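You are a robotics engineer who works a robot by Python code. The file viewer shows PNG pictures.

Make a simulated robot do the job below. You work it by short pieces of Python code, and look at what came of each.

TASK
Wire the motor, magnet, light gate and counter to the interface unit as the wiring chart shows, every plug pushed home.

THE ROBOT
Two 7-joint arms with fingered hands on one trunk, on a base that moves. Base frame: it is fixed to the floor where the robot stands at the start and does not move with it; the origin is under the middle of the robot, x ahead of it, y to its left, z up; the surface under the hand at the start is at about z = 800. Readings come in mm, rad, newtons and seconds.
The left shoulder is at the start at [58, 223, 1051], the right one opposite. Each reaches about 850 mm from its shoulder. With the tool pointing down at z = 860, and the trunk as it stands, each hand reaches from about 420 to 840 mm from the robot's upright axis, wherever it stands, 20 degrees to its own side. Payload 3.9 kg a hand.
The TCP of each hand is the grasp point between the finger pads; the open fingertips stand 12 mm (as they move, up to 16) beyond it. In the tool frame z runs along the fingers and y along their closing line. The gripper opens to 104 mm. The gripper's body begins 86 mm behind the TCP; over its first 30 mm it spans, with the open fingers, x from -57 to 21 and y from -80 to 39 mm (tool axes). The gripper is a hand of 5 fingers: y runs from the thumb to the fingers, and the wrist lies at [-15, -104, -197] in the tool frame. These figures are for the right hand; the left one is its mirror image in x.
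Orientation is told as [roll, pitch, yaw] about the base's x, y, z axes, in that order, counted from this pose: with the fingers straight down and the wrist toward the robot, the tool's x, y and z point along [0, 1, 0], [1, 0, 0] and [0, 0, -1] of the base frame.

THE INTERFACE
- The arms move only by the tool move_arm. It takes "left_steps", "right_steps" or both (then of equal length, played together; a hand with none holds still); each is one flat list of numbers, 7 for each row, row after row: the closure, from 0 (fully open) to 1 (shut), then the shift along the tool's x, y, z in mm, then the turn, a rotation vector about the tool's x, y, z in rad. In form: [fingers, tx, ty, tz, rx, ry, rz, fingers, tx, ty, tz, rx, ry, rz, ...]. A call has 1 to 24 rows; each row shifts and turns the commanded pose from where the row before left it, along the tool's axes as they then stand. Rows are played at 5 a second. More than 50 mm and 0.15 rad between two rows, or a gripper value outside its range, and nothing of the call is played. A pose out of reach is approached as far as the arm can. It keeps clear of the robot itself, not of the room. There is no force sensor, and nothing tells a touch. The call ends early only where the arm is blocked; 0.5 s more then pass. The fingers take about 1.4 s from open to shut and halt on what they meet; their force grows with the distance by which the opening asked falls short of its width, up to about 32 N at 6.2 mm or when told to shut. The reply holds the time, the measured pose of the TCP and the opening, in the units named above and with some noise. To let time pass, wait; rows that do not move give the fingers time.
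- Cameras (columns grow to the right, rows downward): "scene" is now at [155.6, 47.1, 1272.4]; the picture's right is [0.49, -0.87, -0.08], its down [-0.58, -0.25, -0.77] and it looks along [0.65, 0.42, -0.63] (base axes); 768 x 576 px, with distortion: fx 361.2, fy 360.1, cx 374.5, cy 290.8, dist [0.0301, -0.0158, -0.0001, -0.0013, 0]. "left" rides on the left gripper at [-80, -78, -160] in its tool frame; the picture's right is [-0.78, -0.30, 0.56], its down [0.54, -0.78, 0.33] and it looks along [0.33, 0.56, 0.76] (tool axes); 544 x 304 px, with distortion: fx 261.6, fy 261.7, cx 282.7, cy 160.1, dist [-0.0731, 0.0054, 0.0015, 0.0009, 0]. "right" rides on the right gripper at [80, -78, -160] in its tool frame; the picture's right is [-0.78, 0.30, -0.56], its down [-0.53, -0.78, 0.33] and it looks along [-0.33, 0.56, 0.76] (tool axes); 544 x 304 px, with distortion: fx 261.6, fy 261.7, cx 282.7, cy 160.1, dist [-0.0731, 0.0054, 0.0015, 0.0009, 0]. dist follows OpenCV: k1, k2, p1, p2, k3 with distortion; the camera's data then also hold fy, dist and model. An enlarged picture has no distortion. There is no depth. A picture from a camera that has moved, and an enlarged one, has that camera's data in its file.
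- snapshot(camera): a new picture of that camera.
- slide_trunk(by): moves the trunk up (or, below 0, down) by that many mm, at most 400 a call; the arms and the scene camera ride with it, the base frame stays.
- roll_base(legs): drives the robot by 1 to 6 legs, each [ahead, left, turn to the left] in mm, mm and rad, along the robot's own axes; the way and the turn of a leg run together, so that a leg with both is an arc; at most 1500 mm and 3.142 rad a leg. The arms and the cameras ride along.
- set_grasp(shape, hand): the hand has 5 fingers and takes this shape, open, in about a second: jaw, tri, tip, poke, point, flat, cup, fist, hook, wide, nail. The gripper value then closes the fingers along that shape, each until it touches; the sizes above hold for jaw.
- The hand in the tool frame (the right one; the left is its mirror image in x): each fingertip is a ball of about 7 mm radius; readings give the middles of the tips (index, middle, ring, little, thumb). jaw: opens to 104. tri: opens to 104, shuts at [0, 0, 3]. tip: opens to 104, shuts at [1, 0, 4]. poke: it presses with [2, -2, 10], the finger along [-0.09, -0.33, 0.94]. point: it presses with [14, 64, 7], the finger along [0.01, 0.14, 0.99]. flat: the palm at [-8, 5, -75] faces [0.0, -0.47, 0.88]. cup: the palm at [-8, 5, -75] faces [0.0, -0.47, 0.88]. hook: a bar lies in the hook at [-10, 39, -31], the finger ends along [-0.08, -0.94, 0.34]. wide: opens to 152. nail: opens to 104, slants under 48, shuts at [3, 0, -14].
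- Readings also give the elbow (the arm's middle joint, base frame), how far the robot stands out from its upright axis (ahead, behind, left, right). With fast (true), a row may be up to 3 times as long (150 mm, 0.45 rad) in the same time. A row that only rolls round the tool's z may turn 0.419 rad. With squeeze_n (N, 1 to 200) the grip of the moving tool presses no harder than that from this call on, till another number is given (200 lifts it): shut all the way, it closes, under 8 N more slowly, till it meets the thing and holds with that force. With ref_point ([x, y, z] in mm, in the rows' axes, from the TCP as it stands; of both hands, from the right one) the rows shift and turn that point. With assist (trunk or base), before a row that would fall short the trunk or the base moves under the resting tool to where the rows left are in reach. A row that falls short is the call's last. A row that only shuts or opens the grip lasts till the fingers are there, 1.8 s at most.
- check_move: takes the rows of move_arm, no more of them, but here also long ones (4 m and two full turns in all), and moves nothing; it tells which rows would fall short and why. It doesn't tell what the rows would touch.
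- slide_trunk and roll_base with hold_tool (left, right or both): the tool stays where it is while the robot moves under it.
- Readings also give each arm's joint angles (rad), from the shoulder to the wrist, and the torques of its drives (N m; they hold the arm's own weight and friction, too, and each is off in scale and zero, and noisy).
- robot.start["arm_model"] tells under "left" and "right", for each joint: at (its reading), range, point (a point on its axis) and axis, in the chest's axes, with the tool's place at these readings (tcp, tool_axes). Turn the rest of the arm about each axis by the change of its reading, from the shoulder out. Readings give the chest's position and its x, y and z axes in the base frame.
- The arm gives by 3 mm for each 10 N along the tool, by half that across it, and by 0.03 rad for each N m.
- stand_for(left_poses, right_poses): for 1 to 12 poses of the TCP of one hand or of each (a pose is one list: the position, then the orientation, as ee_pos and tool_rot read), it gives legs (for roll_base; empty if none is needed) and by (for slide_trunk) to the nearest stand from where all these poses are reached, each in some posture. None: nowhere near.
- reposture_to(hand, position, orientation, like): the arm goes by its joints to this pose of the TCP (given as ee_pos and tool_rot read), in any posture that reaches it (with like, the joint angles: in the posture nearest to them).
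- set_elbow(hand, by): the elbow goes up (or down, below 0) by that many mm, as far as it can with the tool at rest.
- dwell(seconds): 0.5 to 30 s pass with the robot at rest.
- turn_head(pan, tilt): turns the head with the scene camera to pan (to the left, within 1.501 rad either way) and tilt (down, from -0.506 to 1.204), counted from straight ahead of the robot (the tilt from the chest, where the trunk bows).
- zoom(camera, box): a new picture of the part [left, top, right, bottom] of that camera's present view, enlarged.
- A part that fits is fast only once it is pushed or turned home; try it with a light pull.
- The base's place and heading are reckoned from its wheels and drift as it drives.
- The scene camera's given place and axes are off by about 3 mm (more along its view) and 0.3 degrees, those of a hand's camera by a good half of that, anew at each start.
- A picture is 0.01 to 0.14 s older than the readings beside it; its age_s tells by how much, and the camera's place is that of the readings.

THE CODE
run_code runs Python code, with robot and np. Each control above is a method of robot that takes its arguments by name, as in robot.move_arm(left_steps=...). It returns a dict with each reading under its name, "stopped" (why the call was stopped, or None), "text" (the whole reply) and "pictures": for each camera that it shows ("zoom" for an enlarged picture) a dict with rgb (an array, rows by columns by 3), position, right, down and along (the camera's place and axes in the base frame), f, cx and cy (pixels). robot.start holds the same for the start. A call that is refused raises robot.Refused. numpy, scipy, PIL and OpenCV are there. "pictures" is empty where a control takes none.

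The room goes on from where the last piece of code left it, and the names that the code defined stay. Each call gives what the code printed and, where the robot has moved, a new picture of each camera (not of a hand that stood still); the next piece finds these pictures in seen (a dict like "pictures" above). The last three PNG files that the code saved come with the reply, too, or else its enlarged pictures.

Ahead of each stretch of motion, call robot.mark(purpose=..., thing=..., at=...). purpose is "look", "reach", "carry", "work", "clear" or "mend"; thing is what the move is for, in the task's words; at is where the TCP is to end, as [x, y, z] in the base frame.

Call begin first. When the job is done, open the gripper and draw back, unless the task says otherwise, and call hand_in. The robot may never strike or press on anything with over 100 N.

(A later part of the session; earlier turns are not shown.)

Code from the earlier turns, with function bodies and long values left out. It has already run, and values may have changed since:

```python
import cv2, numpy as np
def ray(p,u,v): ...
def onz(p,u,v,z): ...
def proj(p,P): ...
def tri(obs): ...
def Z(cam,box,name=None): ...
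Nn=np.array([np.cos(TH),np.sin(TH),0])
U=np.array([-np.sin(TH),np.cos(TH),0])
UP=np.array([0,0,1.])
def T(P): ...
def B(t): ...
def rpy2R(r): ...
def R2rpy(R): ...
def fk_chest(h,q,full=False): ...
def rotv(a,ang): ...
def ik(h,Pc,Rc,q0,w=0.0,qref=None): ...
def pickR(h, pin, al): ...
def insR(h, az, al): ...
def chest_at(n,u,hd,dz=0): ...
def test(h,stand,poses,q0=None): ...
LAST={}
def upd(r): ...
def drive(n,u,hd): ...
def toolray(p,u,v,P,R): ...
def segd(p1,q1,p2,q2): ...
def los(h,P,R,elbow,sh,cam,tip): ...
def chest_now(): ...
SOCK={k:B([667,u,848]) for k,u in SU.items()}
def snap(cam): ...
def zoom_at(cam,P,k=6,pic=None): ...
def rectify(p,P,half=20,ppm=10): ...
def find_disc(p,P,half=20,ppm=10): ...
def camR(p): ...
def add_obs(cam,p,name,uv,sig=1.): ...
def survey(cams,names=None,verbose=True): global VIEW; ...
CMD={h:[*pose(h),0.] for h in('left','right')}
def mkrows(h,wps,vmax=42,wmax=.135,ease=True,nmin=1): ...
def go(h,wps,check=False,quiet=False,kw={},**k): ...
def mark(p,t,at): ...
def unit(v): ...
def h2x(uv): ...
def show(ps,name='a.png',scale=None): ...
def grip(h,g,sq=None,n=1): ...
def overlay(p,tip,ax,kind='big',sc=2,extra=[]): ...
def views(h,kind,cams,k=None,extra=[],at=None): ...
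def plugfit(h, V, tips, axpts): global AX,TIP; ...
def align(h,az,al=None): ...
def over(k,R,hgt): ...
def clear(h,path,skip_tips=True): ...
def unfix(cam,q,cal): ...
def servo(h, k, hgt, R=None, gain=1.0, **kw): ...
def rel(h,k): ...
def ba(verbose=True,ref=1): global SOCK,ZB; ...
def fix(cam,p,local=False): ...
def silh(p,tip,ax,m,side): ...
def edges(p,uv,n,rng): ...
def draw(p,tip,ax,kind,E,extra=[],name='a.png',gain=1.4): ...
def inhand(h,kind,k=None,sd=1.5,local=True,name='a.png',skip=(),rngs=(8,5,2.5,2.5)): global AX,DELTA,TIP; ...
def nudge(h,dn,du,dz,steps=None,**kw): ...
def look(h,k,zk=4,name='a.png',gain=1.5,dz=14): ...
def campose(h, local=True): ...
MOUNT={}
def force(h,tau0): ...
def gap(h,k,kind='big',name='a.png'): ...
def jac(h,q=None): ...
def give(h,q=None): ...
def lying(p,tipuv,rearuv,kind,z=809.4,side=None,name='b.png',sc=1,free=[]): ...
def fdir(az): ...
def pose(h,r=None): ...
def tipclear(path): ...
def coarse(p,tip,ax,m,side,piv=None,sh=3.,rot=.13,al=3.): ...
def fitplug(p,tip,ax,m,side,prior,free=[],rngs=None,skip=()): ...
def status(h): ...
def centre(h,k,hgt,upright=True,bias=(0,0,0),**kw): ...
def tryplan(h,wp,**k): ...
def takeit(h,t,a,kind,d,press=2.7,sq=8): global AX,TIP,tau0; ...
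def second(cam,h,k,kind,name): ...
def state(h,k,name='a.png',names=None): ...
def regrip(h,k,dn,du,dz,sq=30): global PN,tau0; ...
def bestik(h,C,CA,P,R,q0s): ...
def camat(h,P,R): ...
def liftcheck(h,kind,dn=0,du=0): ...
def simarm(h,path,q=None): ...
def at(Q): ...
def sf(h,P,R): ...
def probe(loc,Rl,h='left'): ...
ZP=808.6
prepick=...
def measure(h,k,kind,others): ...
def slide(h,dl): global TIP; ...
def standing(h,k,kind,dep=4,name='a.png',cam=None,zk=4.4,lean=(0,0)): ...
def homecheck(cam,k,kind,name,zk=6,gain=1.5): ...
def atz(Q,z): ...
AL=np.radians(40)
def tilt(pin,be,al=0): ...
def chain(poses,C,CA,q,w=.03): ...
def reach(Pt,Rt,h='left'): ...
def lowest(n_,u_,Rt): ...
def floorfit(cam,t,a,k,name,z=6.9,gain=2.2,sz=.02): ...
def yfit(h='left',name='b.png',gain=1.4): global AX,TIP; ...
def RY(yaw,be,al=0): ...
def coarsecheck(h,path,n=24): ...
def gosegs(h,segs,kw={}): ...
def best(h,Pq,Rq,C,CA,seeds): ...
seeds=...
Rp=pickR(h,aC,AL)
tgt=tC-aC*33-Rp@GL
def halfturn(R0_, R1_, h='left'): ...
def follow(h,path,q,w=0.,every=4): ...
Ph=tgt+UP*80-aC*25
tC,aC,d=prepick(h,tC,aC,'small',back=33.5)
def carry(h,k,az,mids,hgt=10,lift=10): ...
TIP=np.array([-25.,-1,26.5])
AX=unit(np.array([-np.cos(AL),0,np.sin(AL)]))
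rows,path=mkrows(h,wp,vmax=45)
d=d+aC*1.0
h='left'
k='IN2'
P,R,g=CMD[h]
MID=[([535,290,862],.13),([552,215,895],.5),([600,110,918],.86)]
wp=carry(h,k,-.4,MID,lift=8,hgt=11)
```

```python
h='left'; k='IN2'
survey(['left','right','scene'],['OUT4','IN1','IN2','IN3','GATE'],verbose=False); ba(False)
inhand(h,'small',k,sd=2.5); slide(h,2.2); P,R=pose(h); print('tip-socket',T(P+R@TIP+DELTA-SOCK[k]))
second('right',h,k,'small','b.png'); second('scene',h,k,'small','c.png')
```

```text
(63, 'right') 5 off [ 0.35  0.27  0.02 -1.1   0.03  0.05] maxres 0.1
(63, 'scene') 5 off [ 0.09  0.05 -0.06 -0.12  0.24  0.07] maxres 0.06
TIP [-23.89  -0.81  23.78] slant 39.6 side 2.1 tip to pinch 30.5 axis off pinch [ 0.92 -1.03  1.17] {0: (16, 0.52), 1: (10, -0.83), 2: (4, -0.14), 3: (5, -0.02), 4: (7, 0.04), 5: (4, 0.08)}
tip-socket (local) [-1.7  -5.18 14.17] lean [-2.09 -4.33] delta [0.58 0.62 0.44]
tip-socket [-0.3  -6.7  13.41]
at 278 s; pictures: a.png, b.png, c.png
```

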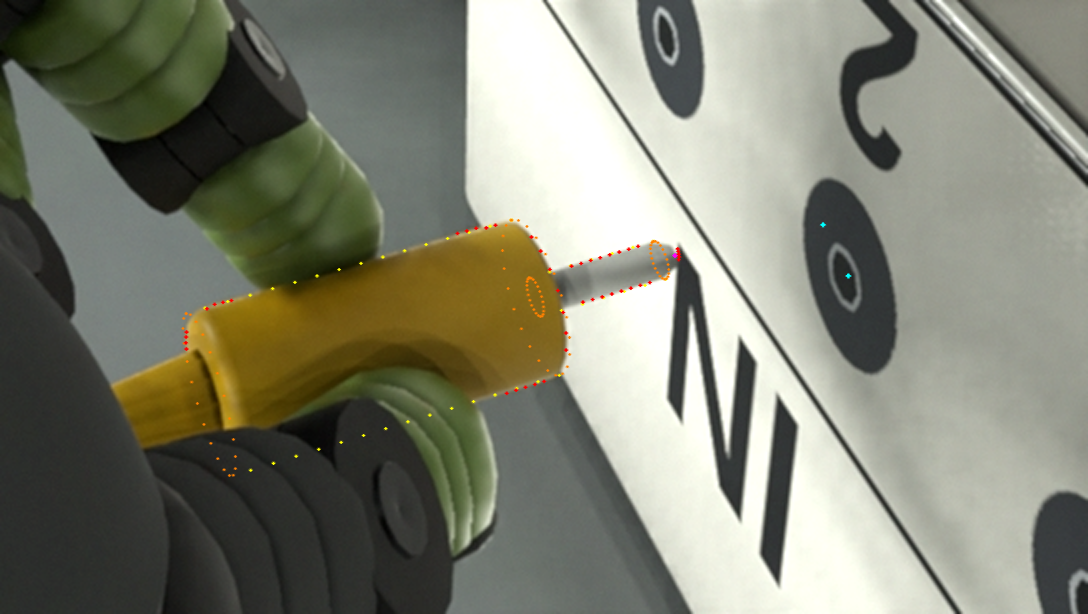

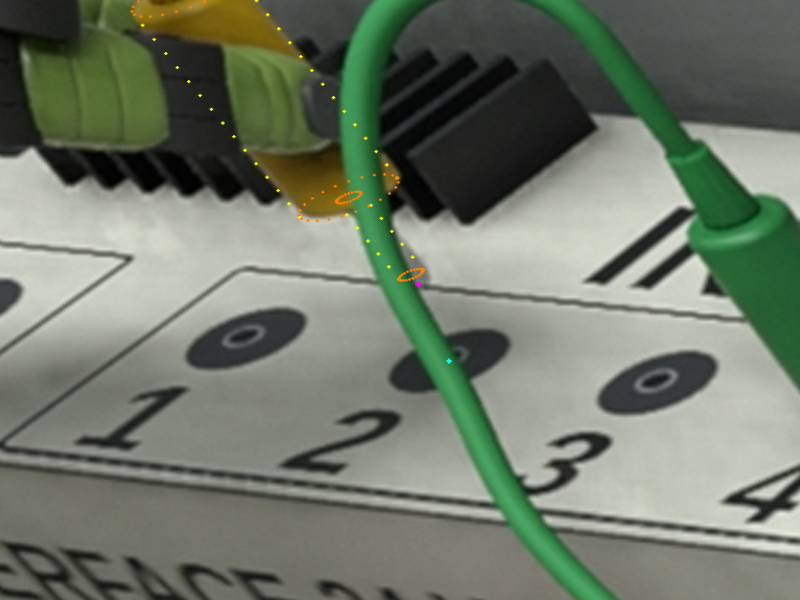

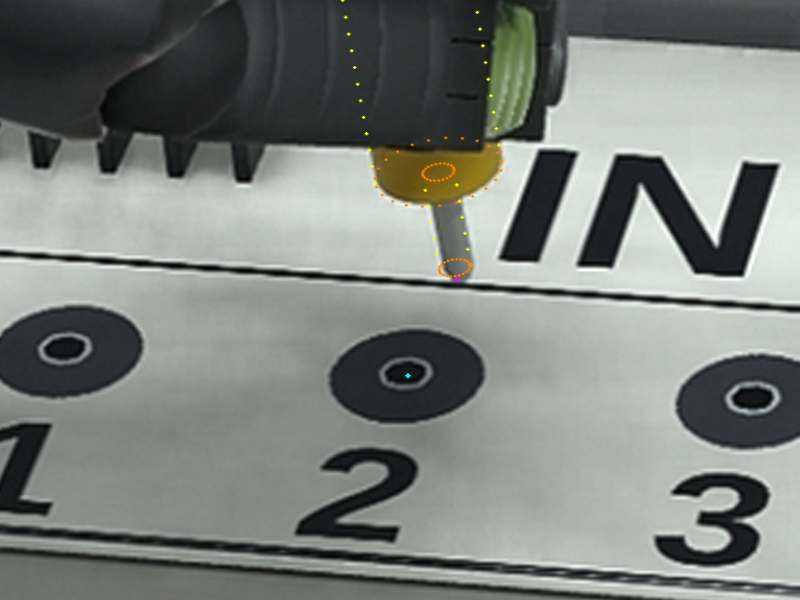

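```python
def yslide(h,k,y0=-.1):
    ft=np.array(LAST[h+'_fingertips']); gl=(ft[0]+ft[4])/2; off=TIP-AX*((TIP-gl)@AX)-gl; v=unit(TIP-MOUNT[h][0]); v=v-AX*(v@AX)
    dl=(y0-off[1])/v[1]; slide(h,dl); P,R=pose(h); print('slid %.1f'%dl,'off',TIP-AX*((TIP-gl)@AX)-gl,'tip-socket',T(P+R@TIP+DELTA-SOCK[k]))
def meas3(h,k,names):
    survey([h,'right','scene'],names,verbose=False); ba(False)
    inhand(h,'small',k,sd=2.5); yslide(h,k)
    second('right',h,k,'small','b.png'); second('scene',h,k,'small','c.png')
centre(h,k,2.2,vmax=6,wmax=.035)
meas3(h,k,['OUT4','IN1','IN2','IN3','GATE'])
```

```text
left tcp [661.91  62.54 881.78] off cmd [ 0.4  -1.64  0.76] rot off [-3. -2.  0.] w 7.9 q [ 1.38  0.76 -0.97  1.09 -1.18  1.08  1.04] elbow [281. 288. 978.]
(64, 'right') 5 off [ 0.18  0.18  0.1  -0.94  0.28  0.06] maxres 0.11
(64, 'scene') 4 off [ 0.06  0.01 -0.01 -0.03  0.17  0.05] maxres 0.06
TIP [-23.3   -0.47  24.74] slant 39.7 side 2.1 tip to pinch 30.9 axis off pinch [ 1.33 -0.7   1.64] {0: (15, 0.48), 1: (10, 0.19), 2: (4, -0.14), 3: (5, 0.08), 4: (7, 0.06), 5: (4, -0.23)}
tip-socket (local) [-0.35  1.9   0.18] lean [0.14 0.16] delta [-0.57 -0.49  0.03]
slid 1.7 off [ 2.27 -0.1   2.74] tip-socket [ 0.74  0.79 -0.45]
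at 280 s; pictures: scene, left, a.png, b.png, c.png
```

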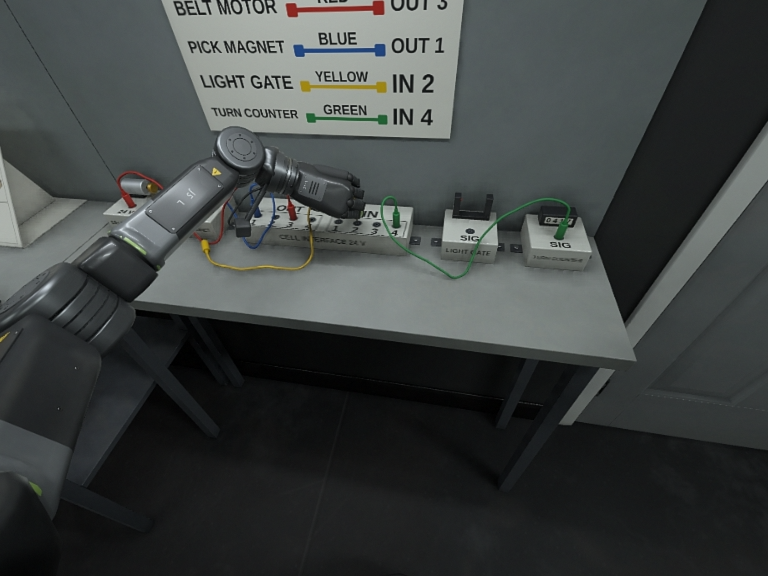

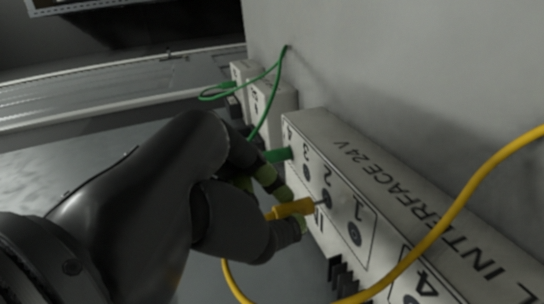

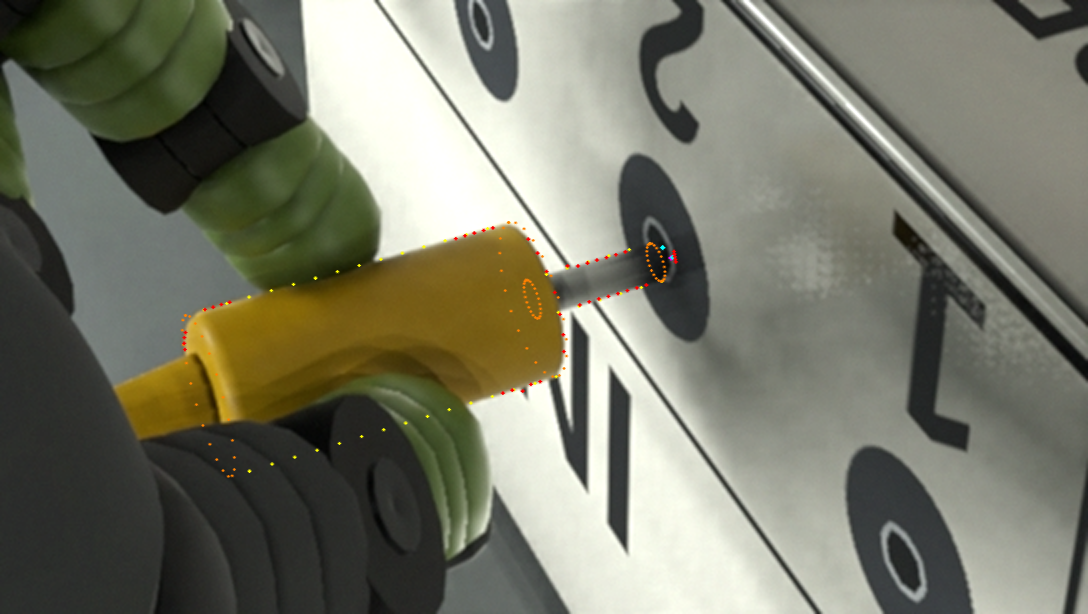

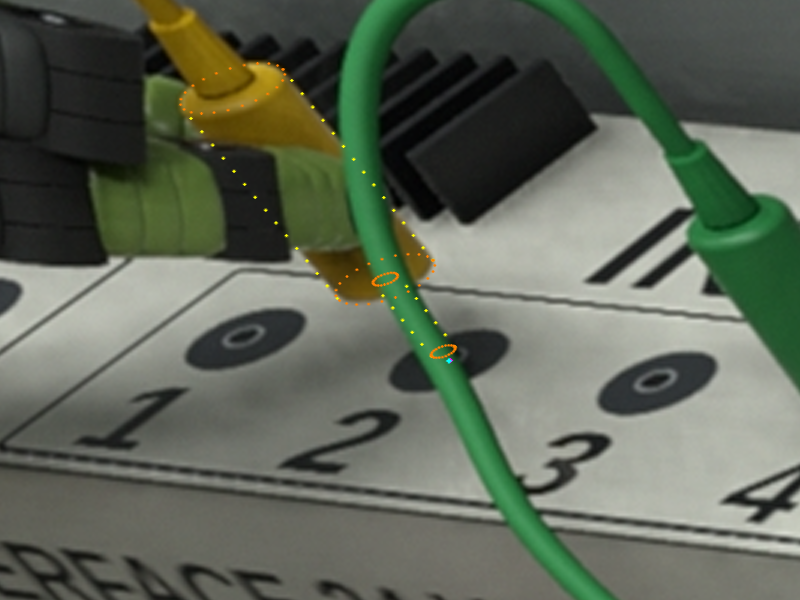

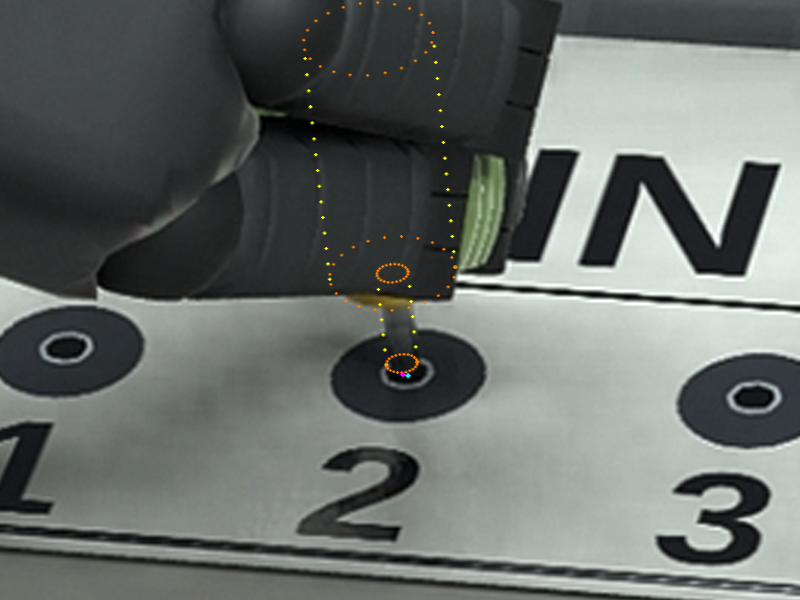

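```python
h='left'; P,R,g=CMD[h]
mark('work','yellow plug into IN 2',P+B([-.6,-.6,-4]))
tau0=np.array(LAST['left_joint torques'])
go(h,[(P+B([-.6,-.6,-.6]),R,g),(P+B([-.6,-.6,-3]),R,g),(P+B([-.4,-.3,-7]),R,g)],vmax=2.4,ease=False)
p=state(h,'IN2')
t,a=standing(h,'IN2','small',dep=3.5,name='a.png')
show([zoom_at('scene',SOCK['IN2']+UP*10,k=6)],'b.png')
```

```text
left tcp [662.04  61.45 876.66] off cmd [ 0.93 -2.44  2.64] rot off [-5. -5.  0.] w 7.0 q [ 1.37  0.75 -0.97  1.08 -1.18  1.07  1.02] elbow [279. 288. 976.]
(64, 'scene') 4 off [ 0.07  0.01 -0.01 -0.02  0.2   0.06] maxres 0.06
(65, 'left') 4 off [ 0.13  0.   -0.4   0.12 -0.18 -0.25] maxres 0.08
pinch rel socket [-2.25  0.93 26.25] along fingers -2.4 tips [-0.8 11.3  3.8] [  0.  -11.5   2.9] F [ 0.09 -0.19 -3.9 ]
left tip-socket [ 0.4  -0.23 -3.04] lean of top [-0.81  2.82] pinch off axis [-2.24 -0.29 -0.02] pinch above barrel front 15.9 {0: (14, 0.39), 1: (10, 0.05), 2: (4, -0.09), 3: (5, 0.32), 4: (7, 0.3), 5: (4, 0.88)}
at 281 s; pictures: scene, left, a.png, b.png
```

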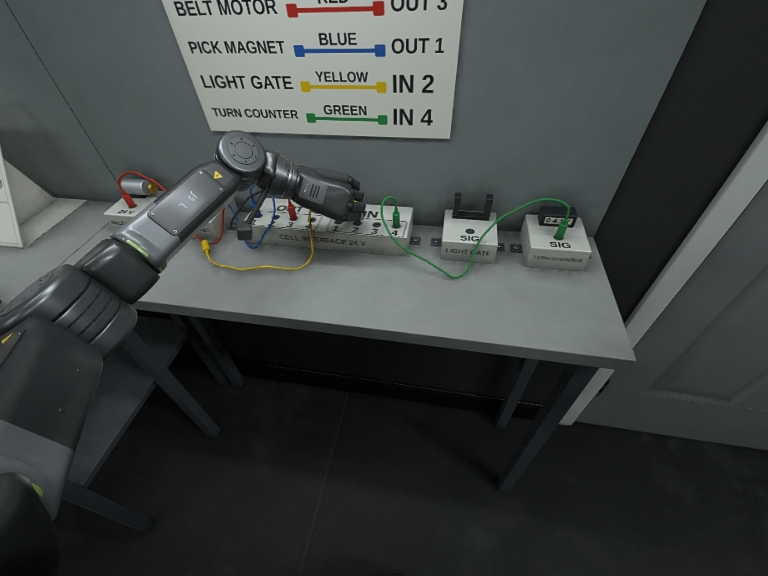

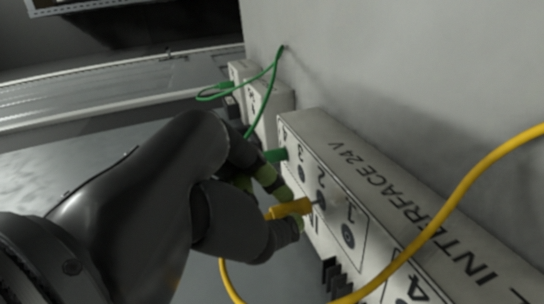

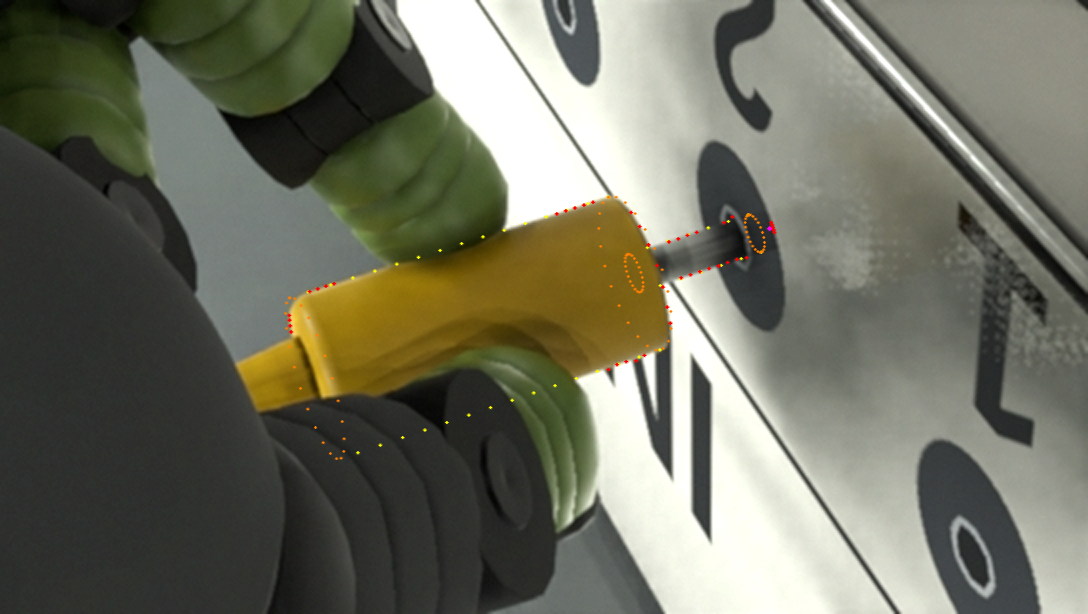

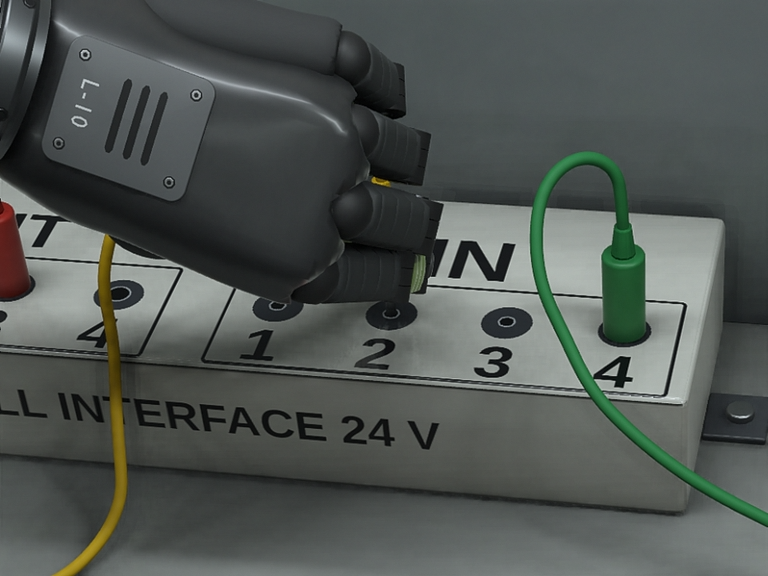

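```python
h='left'; P0,R,g=CMD[h]; dn,du,dz=2.6,-.3,8.5
go(h,[(P0+B([dn*.15,du*.3,dz*.25]),R,.86),(P0+B([dn*.6,du*.7,dz*.6]),R,.84),(P0+B([dn,du,dz]),R,.84)],nmin=3,vmax=6,ease=False)
tau0=np.array(LAST[h+'_joint torques'])
p=state(h,'IN2')
t,a=standing(h,'IN2','small',dep=3.,name='a.png',lean=(0,3))
```

```text
left tcp [663.41  62.45 883.12] off cmd [-0.3  -1.14  0.61] rot off [-4. -2.  0.] w 16.2 q [ 1.39  0.75 -0.97  1.07 -1.18  1.09  1.03] elbow [282. 286. 977.]
(65, 'left') 4 off [ 0.13 -0.06 -0.36  0.15 -0.2  -0.31] maxres 0.08
(66, 'left') 5 off [-0.03  0.25 -0.16 -0.11  0.14  0.33] maxres 0.07
pinch rel socket [-0.55  1.59 32.81] along fingers -1.1 tips [-0.3 16.6  4. ] [ -0.5 -16.2   2.8] F [0. 0. 0.]
left tip-socket [ 0.1   0.07 -3.2 ] lean of top [1.09 4.37] pinch off axis [-1.34 -1.22  0.12] pinch above barrel front 22.6 {0: (15, 0.42), 1: (10, 0.03), 2: (4, -0.15), 3: (5, 0.13), 4: (6, 0.11), 5: (4, -0.0)}
at 282 s; pictures: scene, left, a.png
```

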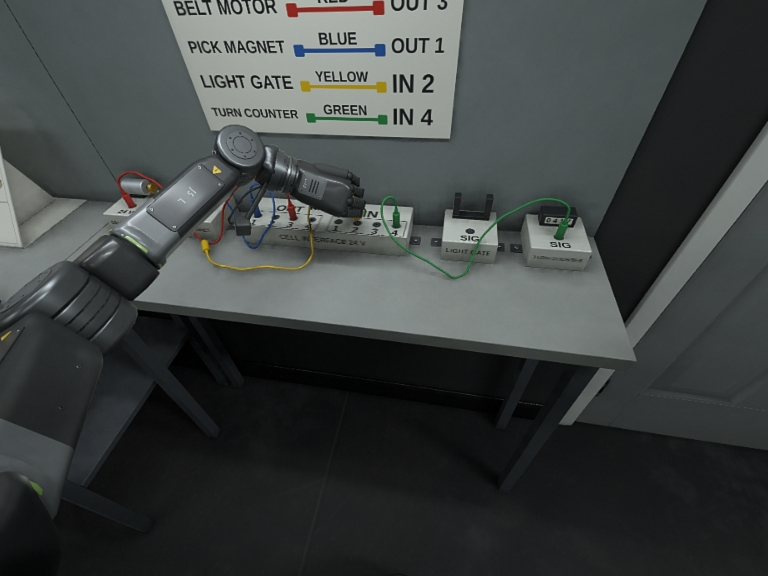

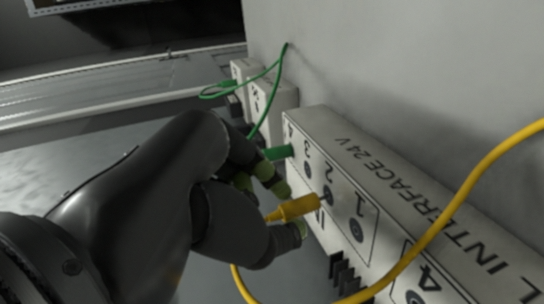

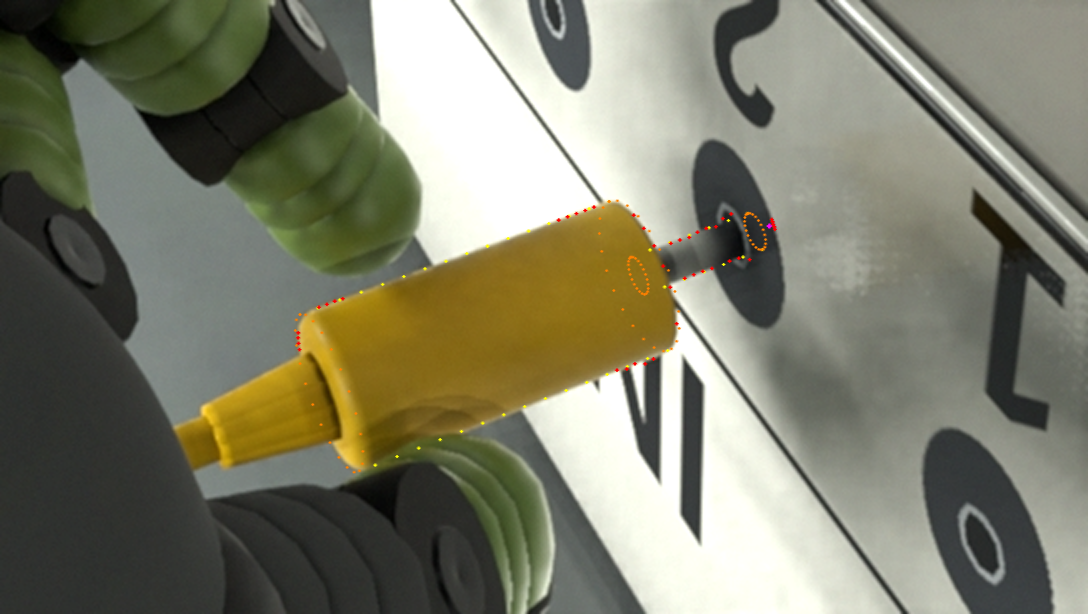

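```python
h='left'
nudge(h,1.7,-.7,0,quiet=True,nmin=1)
grip(h,1.,30); status(h); tau0=np.array(LAST[h+'_joint torques']); PN=CMD[h][0].copy()
p=state(h,'IN2'); print(give(h))
t,a=standing(h,'IN2','small',dep=3.2)
```

```text
left tcp [666.12  62.41 882.82] off cmd [ 0.72 -0.48  0.31] rot off [-2. -2. -1.] w 8.2 q [ 1.39  0.74 -0.97  1.06 -1.18  1.09  1.03] elbow [281. 285. 978.]
(66, 'left') 5 off [-0.03  0.36 -0.2  -0.08  0.22  0.48] maxres 0.07
(67, 'left') 5 off [-0.02 -0.57  0.23 -0.5  -1.18 -1.51] maxres 0.05
pinch rel socket [ 0.39 -0.28 32.56] along fingers 0.5 tips [-1.3 12.3  3.7] [-0.1 -9.   1.7] F [0. 0. 0.]
[ 0.24 -0.09  0.7 ]
left tip-socket [ 0.01 -0.01 -3.18] lean of top [-0.87  1.2 ] pinch off axis [ 0.92 -1.02  0.04] pinch above barrel front 22.3 {0: (15, 0.24), 1: (10, -0.02), 2: (4, -0.14), 3: (5, -0.09), 4: (7, -0.14), 5: (4, -0.29)}
at 284 s; pictures: scene, left, a.png
```

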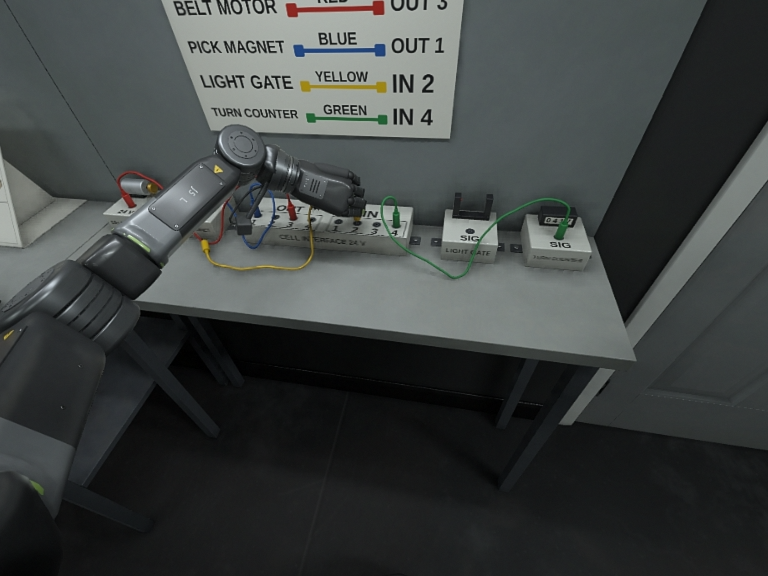

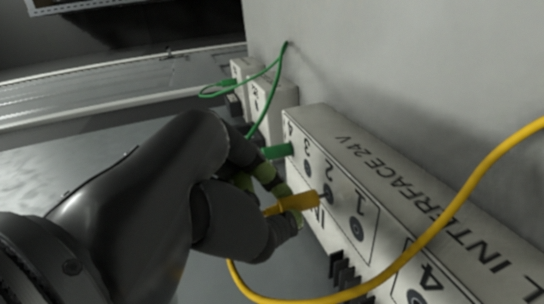

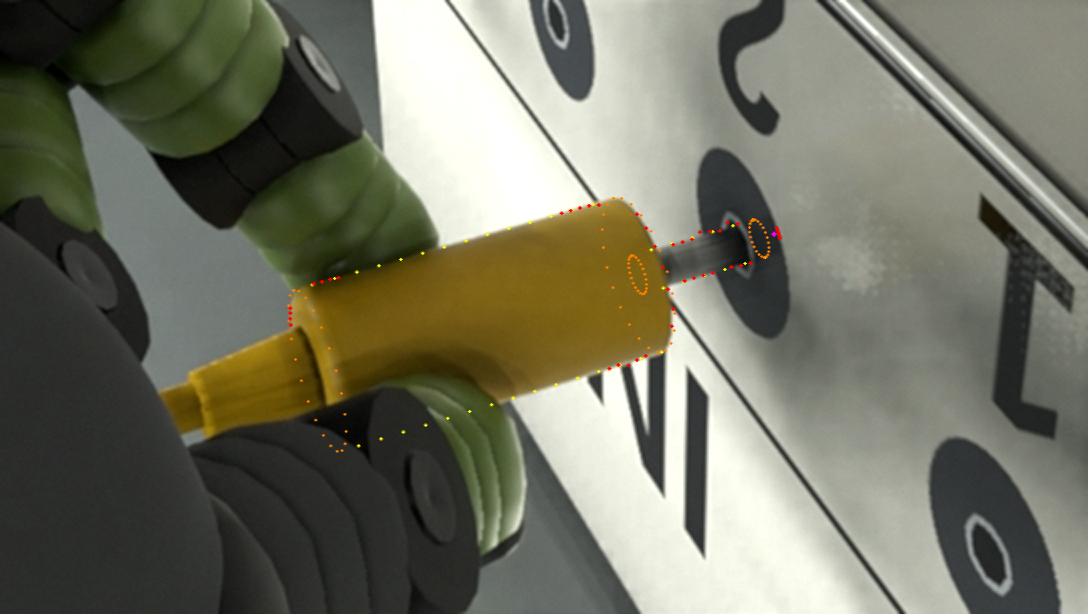

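```python
h='left'; P,R,g=CMD[h]
mark('work','yellow plug into IN 2',P+B([0,0,-10]))
go(h,[(P+B([-.7,2.4,-8]),R,g),(P+B([-1.4,4.4,-17]),R,g),(P+B([-1.8,4.9,-29]),R,g)],vmax=6,ease=False)
p=state(h,'IN2')
homecheck('left','IN2','small','b.png')
```

```text
left tcp [663.94  64.62 869.97] off cmd [ 0.33 -3.16 16.46] rot off [-14. -25.   3.] w 8.8 q [ 1.34  0.75 -0.95  1.06 -1.16  1.06  0.98] elbow [278. 284. 969.]
(67, 'left') 5 off [-0.01 -0.44  0.18 -0.64 -1.18 -1.5 ] maxres 0.05
(68, 'left') 3 off [ 0.02 -1.08  0.37  1.72  0.33  0.14] maxres 0.09
pinch rel socket [-1.47  0.68 20.5 ] along fingers -1.6 tips [-2.  12.7  4.4] [ 4.1 -9.2  1.3] F [ -2.36   3.05 -21.08]
at 285 s; pictures: scene, left, a.png, b.png
```

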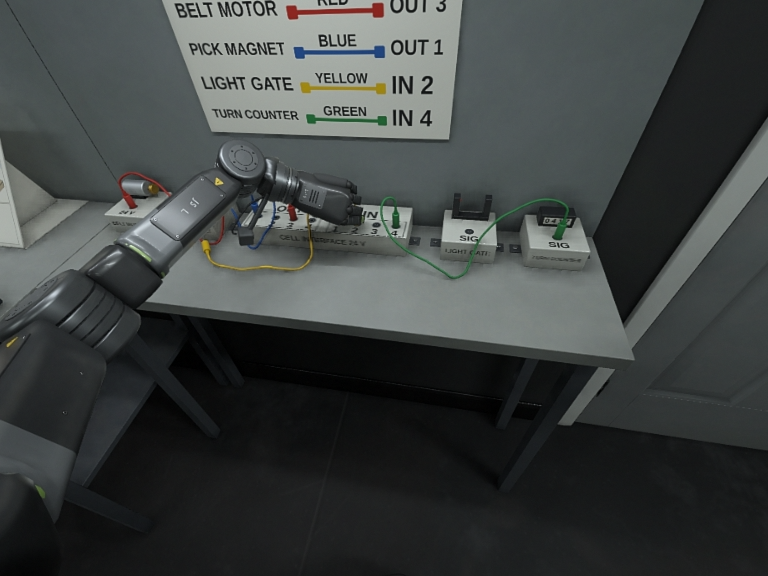

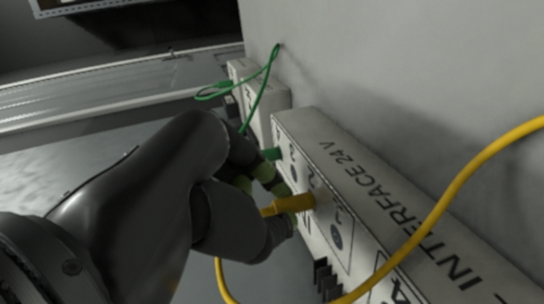

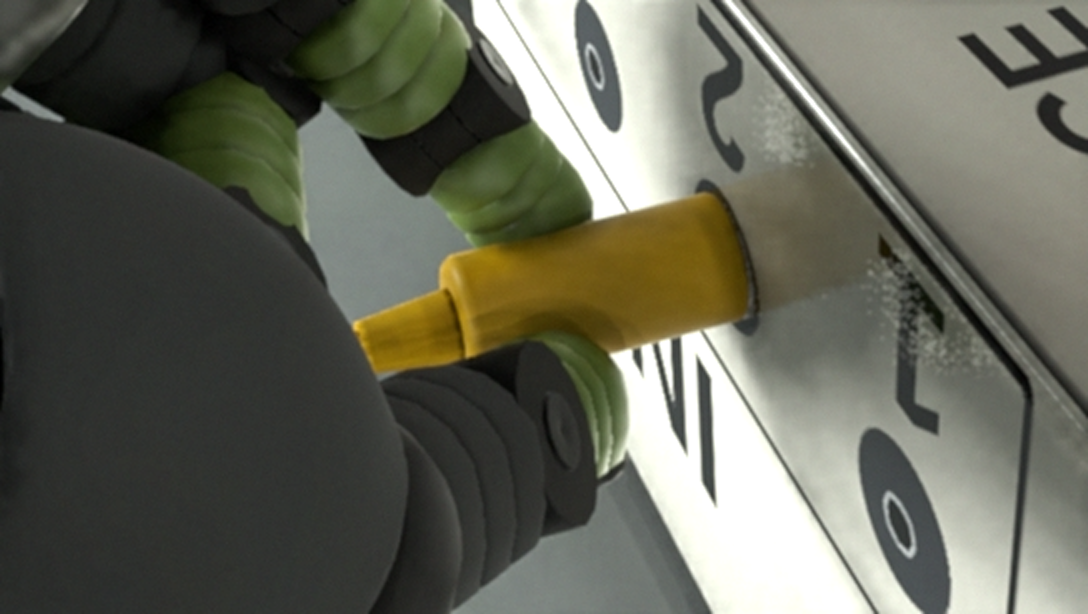

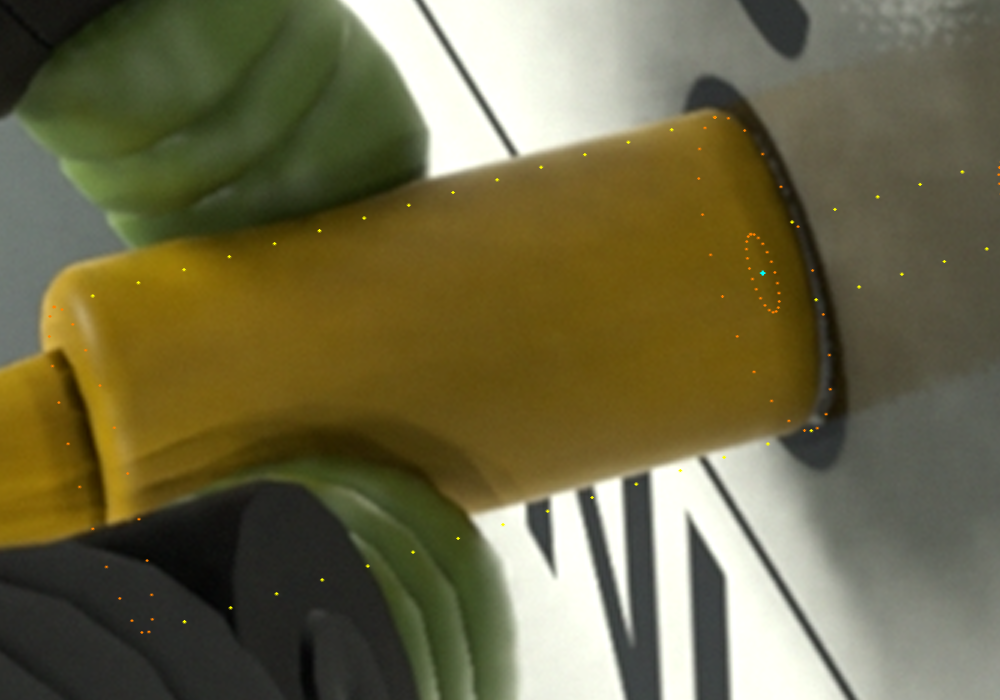

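```python
h='left'; P,R,g=CMD[h]
mark('work','light pull on yellow plug in IN 2',PN+B([0,0,-10]))
go(h,[(PN+B([0,.5,-13]),R,g),(PN+B([0,0,-8.5]),R,g)],vmax=7,ease=False)
p=state(h,'IN2'); homecheck('left','IN2','small','b.png')
```

```text
left tcp [665.19  61.64 871.23] off cmd [-0.21 -1.24 -2.78] rot off [-7.  3.  0.] w 8.7 q [ 1.37  0.74 -0.97  1.06 -1.18  1.08  1.02] elbow [282. 285. 973.]
(68, 'left') 3 off [ 0.06 -1.16  0.4   1.65  0.39  0.09] maxres 0.09
(69, 'left') 3 off [-0.5   0.34 -0.39  0.15 -0.27  0.79] maxres 0.06
pinch rel socket [ 0.19 -1.02 21.67] along fingers 0.5 tips [-2.  12.7  4.4] [ 1.5 -8.6  2.1] F [ 2.09 -0.01  4.17]
at 287 s; pictures: scene, a.png, b.png
```

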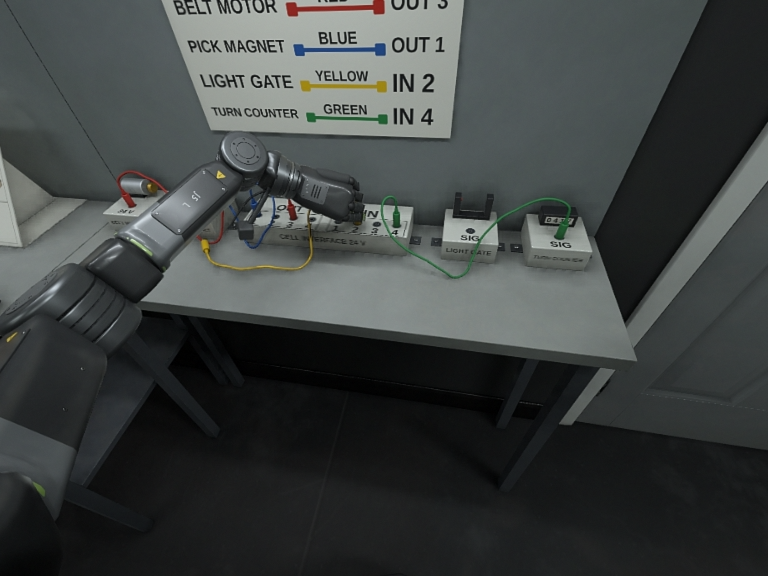

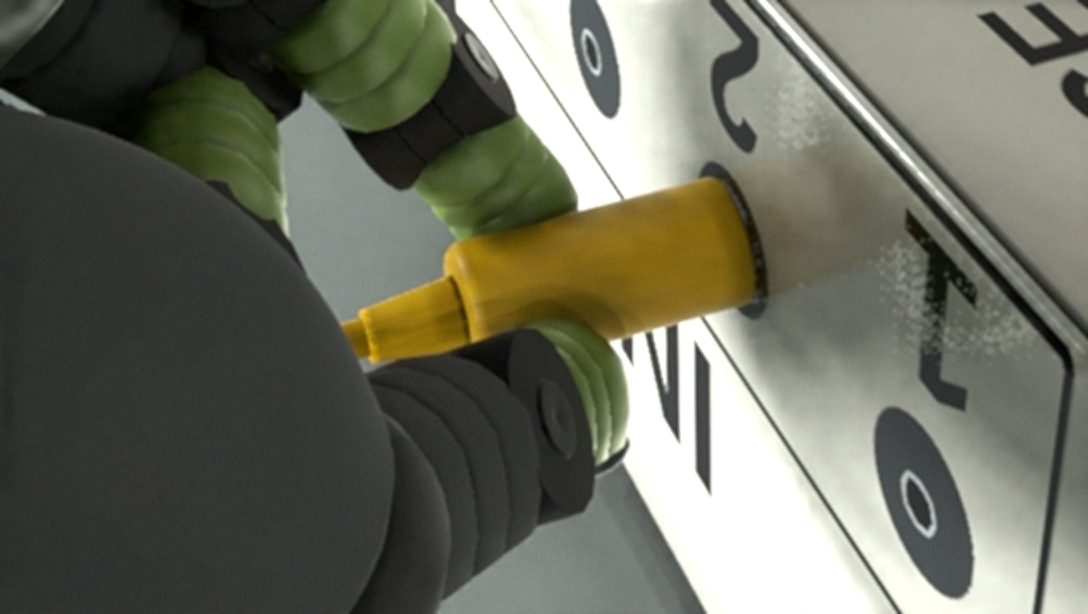

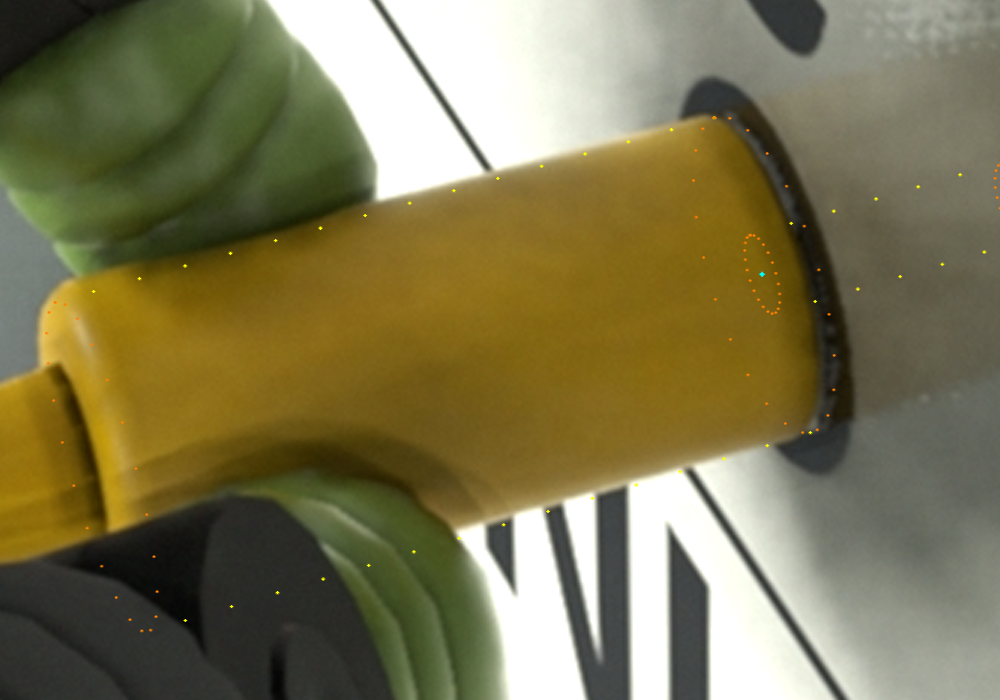

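```python
h='left'; P,R,g=CMD[h]
mark('clear','yellow plug in IN 2',P-fdir(-.12)*100+UP*30)
go(h,[(P+B([0,.5,-2]),R,.86),(P+B([0,.8,-1]),R,.77)],nmin=2,ease=False,quiet=True)
P,R,g=CMD[h]
go(h,[(P-fdir(-.25)*28+UP*7,R,.77),(P-fdir(-.1)*105+UP*30,R,.77)],vmax=30)
pz=zoom_at('scene',B([590,350,809]),k=6); show([np.clip(pz['rgb']*1.3,0,255).astype('u1')],'a.png',scale=1.5)
show([zoom_at('right',B([590,220,850]),k=3)],'b.png')
```

```text
left tcp [561.24  73.76 904.71] off cmd [ 0.31 -0.41  1.69] rot off [-5. -2.  1.] w 24.6 q [ 1.26  1.07 -0.94  1.62 -1.18  0.96  1.28] elbow [204. 362. 988.]
at 290 s; pictures: scene, left, a.png, b.png
```

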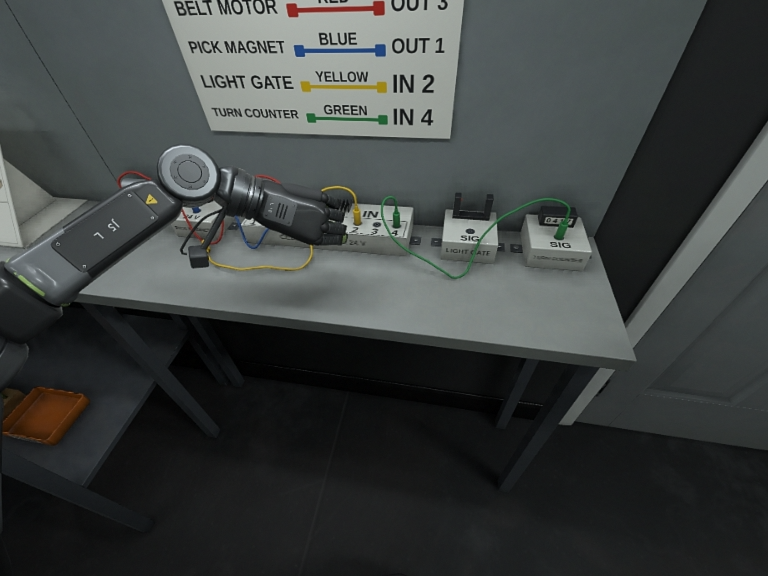

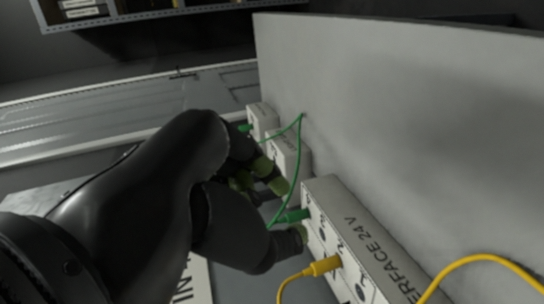

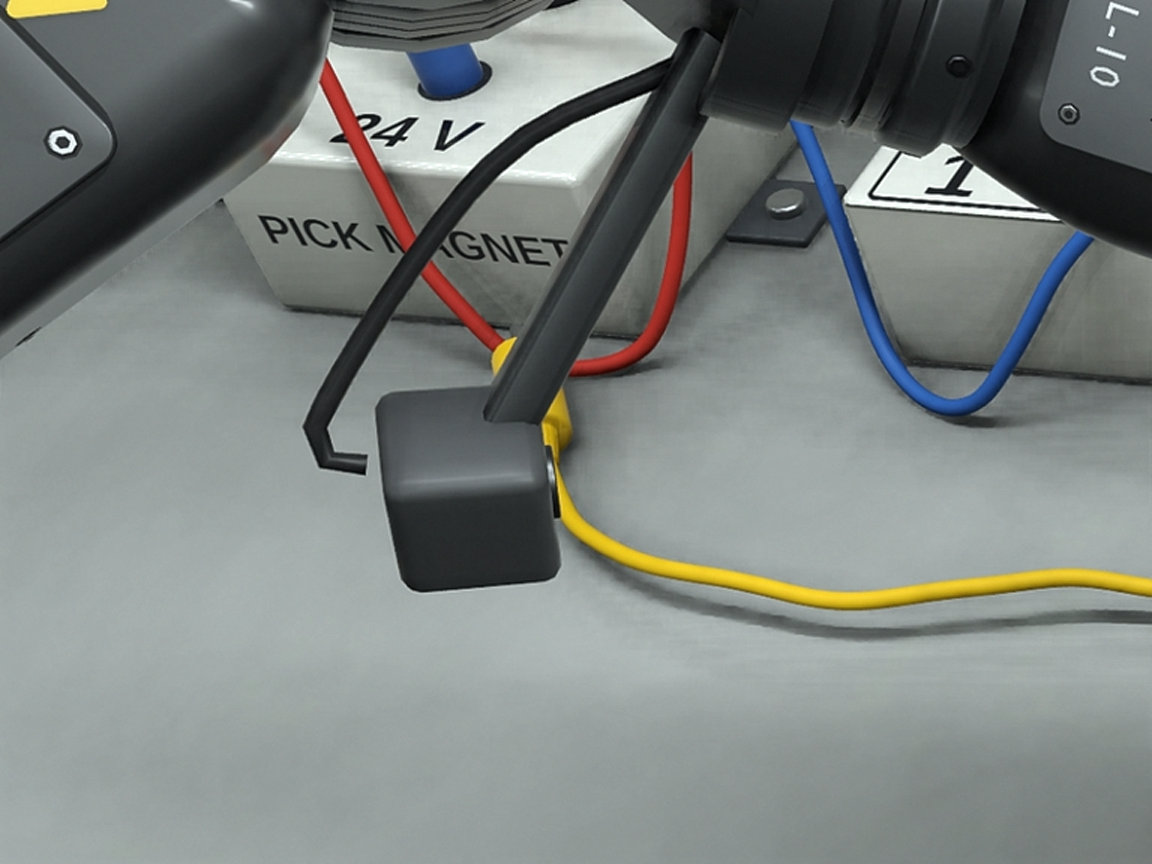

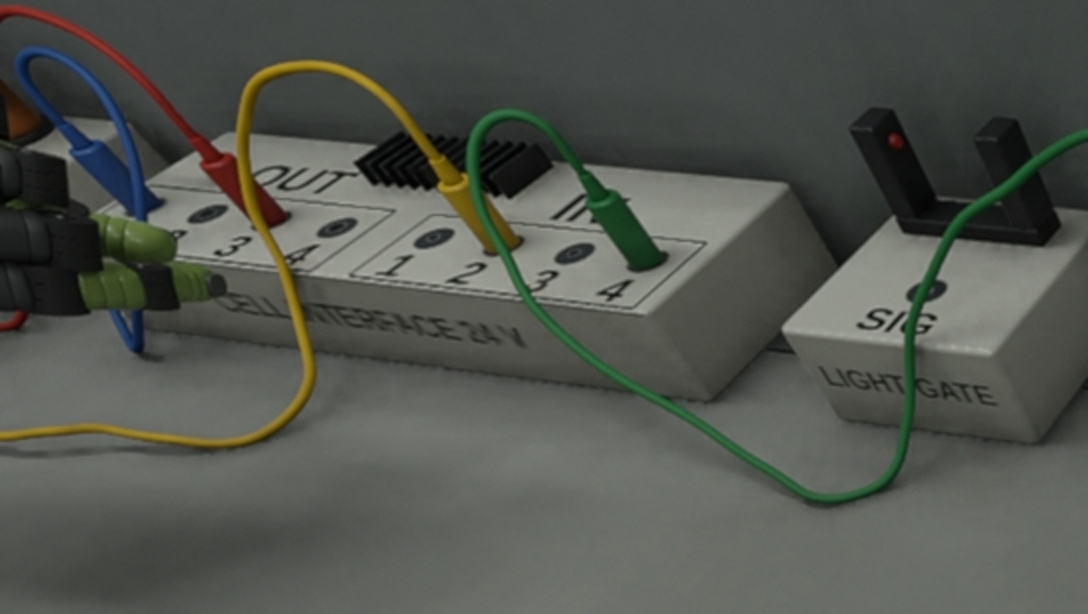

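```python
pq=fix('scene',pz)
f_=onz(pq,517/1.5,356/1.5,ZP); r_=onz(pq,547/1.5,432/1.5,ZP); print(T(f_),T(r_),T(unit(f_-r_)),np.linalg.norm(f_-r_))
for uv in [(600,368),(490,345),(850,600),(600,545)]: print(T(onz(pq,uv[0]/1.5,uv[1]/1.5,805)).round())
pr=zoom_at('right',(f_+r_)/2,k=6)
if pr is not None: show([pr],'a.png')
aD=unit((f_-r_)*[1,1,0]); tD=(f_+r_)/2+aD*28.2
C,CA=chest_now()
for ang in (20,30,40,50):
    a_=B([np.cos(np.radians(ang)),np.sin(np.radians(ang)),0]); print(ang,best('left',tD-aD*31,pickR('left',a_,AL),C,CA,seeds+[[1.04,.15,.26,1.07,-1.02,-1.69,2.14]]))
```

```text
[615.41 383.75 808.6 ] [590.26 362.22 808.6 ] [ 0.76  0.65 -0.  ] 33.10278279337781
[618. 365. 805.]
[623. 396. 805.]
[550. 269. 805.]
[559. 334. 805.]
20 (array([ 0.86,  0.18,  0.34,  1.37, -0.77, -1.44,  1.72]), 0.56, array([245., 145., 820.]))
30 (array([ 0.94,  0.16,  0.33,  1.24, -0.91, -1.51,  1.88]), 0.5, array([263., 134., 837.]))
40 (array([ 1.03,  0.14,  0.33,  1.07, -1.03, -1.58,  2.06]), 0.42, array([282., 127., 860.]))
50 (array([ 1.15,  0.15,  0.35,  0.85, -1.13, -1.66,  2.26]), 0.35, array([303., 126., 892.]))
at 290 s; pictures: none, as the robot has not moved
```

```python
def cmask(im,col):
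    im=im.astype(float); R_,G_,B_=im[...,0],im[...,1],im[...,2]
    return {'green':(G_>1.55*R_)&(G_>1.25*B_)&(G_>25),'red':(R_>1.9*G_)&(R_>40),'yellow':(R_>2.0*B_)&(G_>1.6*B_)&(R_>50)&(G_>.6*R_),'blue':(B_>1.9*R_)&(B_>40)}[col]
def cable3d(col,lo,hi,cams,k=2.6,st=2.5):
    Gd=np.stack(np.meshgrid(*[np.arange(a,b,st) for a,b in zip(lo,hi)],indexing='ij'),-1).reshape(-1,3); W=Gd[:,:1]*Nn+Gd[:,1:2]*U+Gd[:,2:]*UP; ok=np.ones(len(W),bool)
    for cam in cams:
        p=fix(cam,zoom_at(cam,B((np.array(lo)+hi)/2),k=k)); m=cmask(p['rgb'],col); d=W-p['position']; z=d@p['along']
        x=np.round(p['cx']+p['f']*(d@p['right'])/z).astype(int); y=np.round(p['cy']+p['f']*(d@p['down'])/z).astype(int)
        ins=(x>=0)&(x<m.shape[1])&(y>=0)&(y<m.shape[0]); ok&=ins; ok[ins]&=m[y[ins],x[ins]]
    return Gd[ok]
GR=cable3d('green',(540,-340,802),(700,60,980),['scene','right'],k=2.0)
import matplotlib; matplotlib.use('Agg'); import matplotlib.pyplot as plt
fig,ax=plt.subplots(2,1,figsize=(10,9)); ax[0].scatter(-GR[:,1],GR[:,0],c=GR[:,2],s=4); ax[1].scatter(-GR[:,1],GR[:,2],c=GR[:,0],s=4)
for a_ in ax: a_.set_aspect('equal'); a_.grid()
fig.savefig('a.png')
```

```text
Traceback (most recent call last):
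  File "code173", line 12, in <module>
    import matplotlib; matplotlib.use('Agg'); import matplotlib.pyplot as plt
    ^^^^^^^^^^^^^^^^^
ModuleNotFoundError: No module named 'matplotlib'
at 290 s; pictures: 1764_zoom.png, 1766_zoom.png
```

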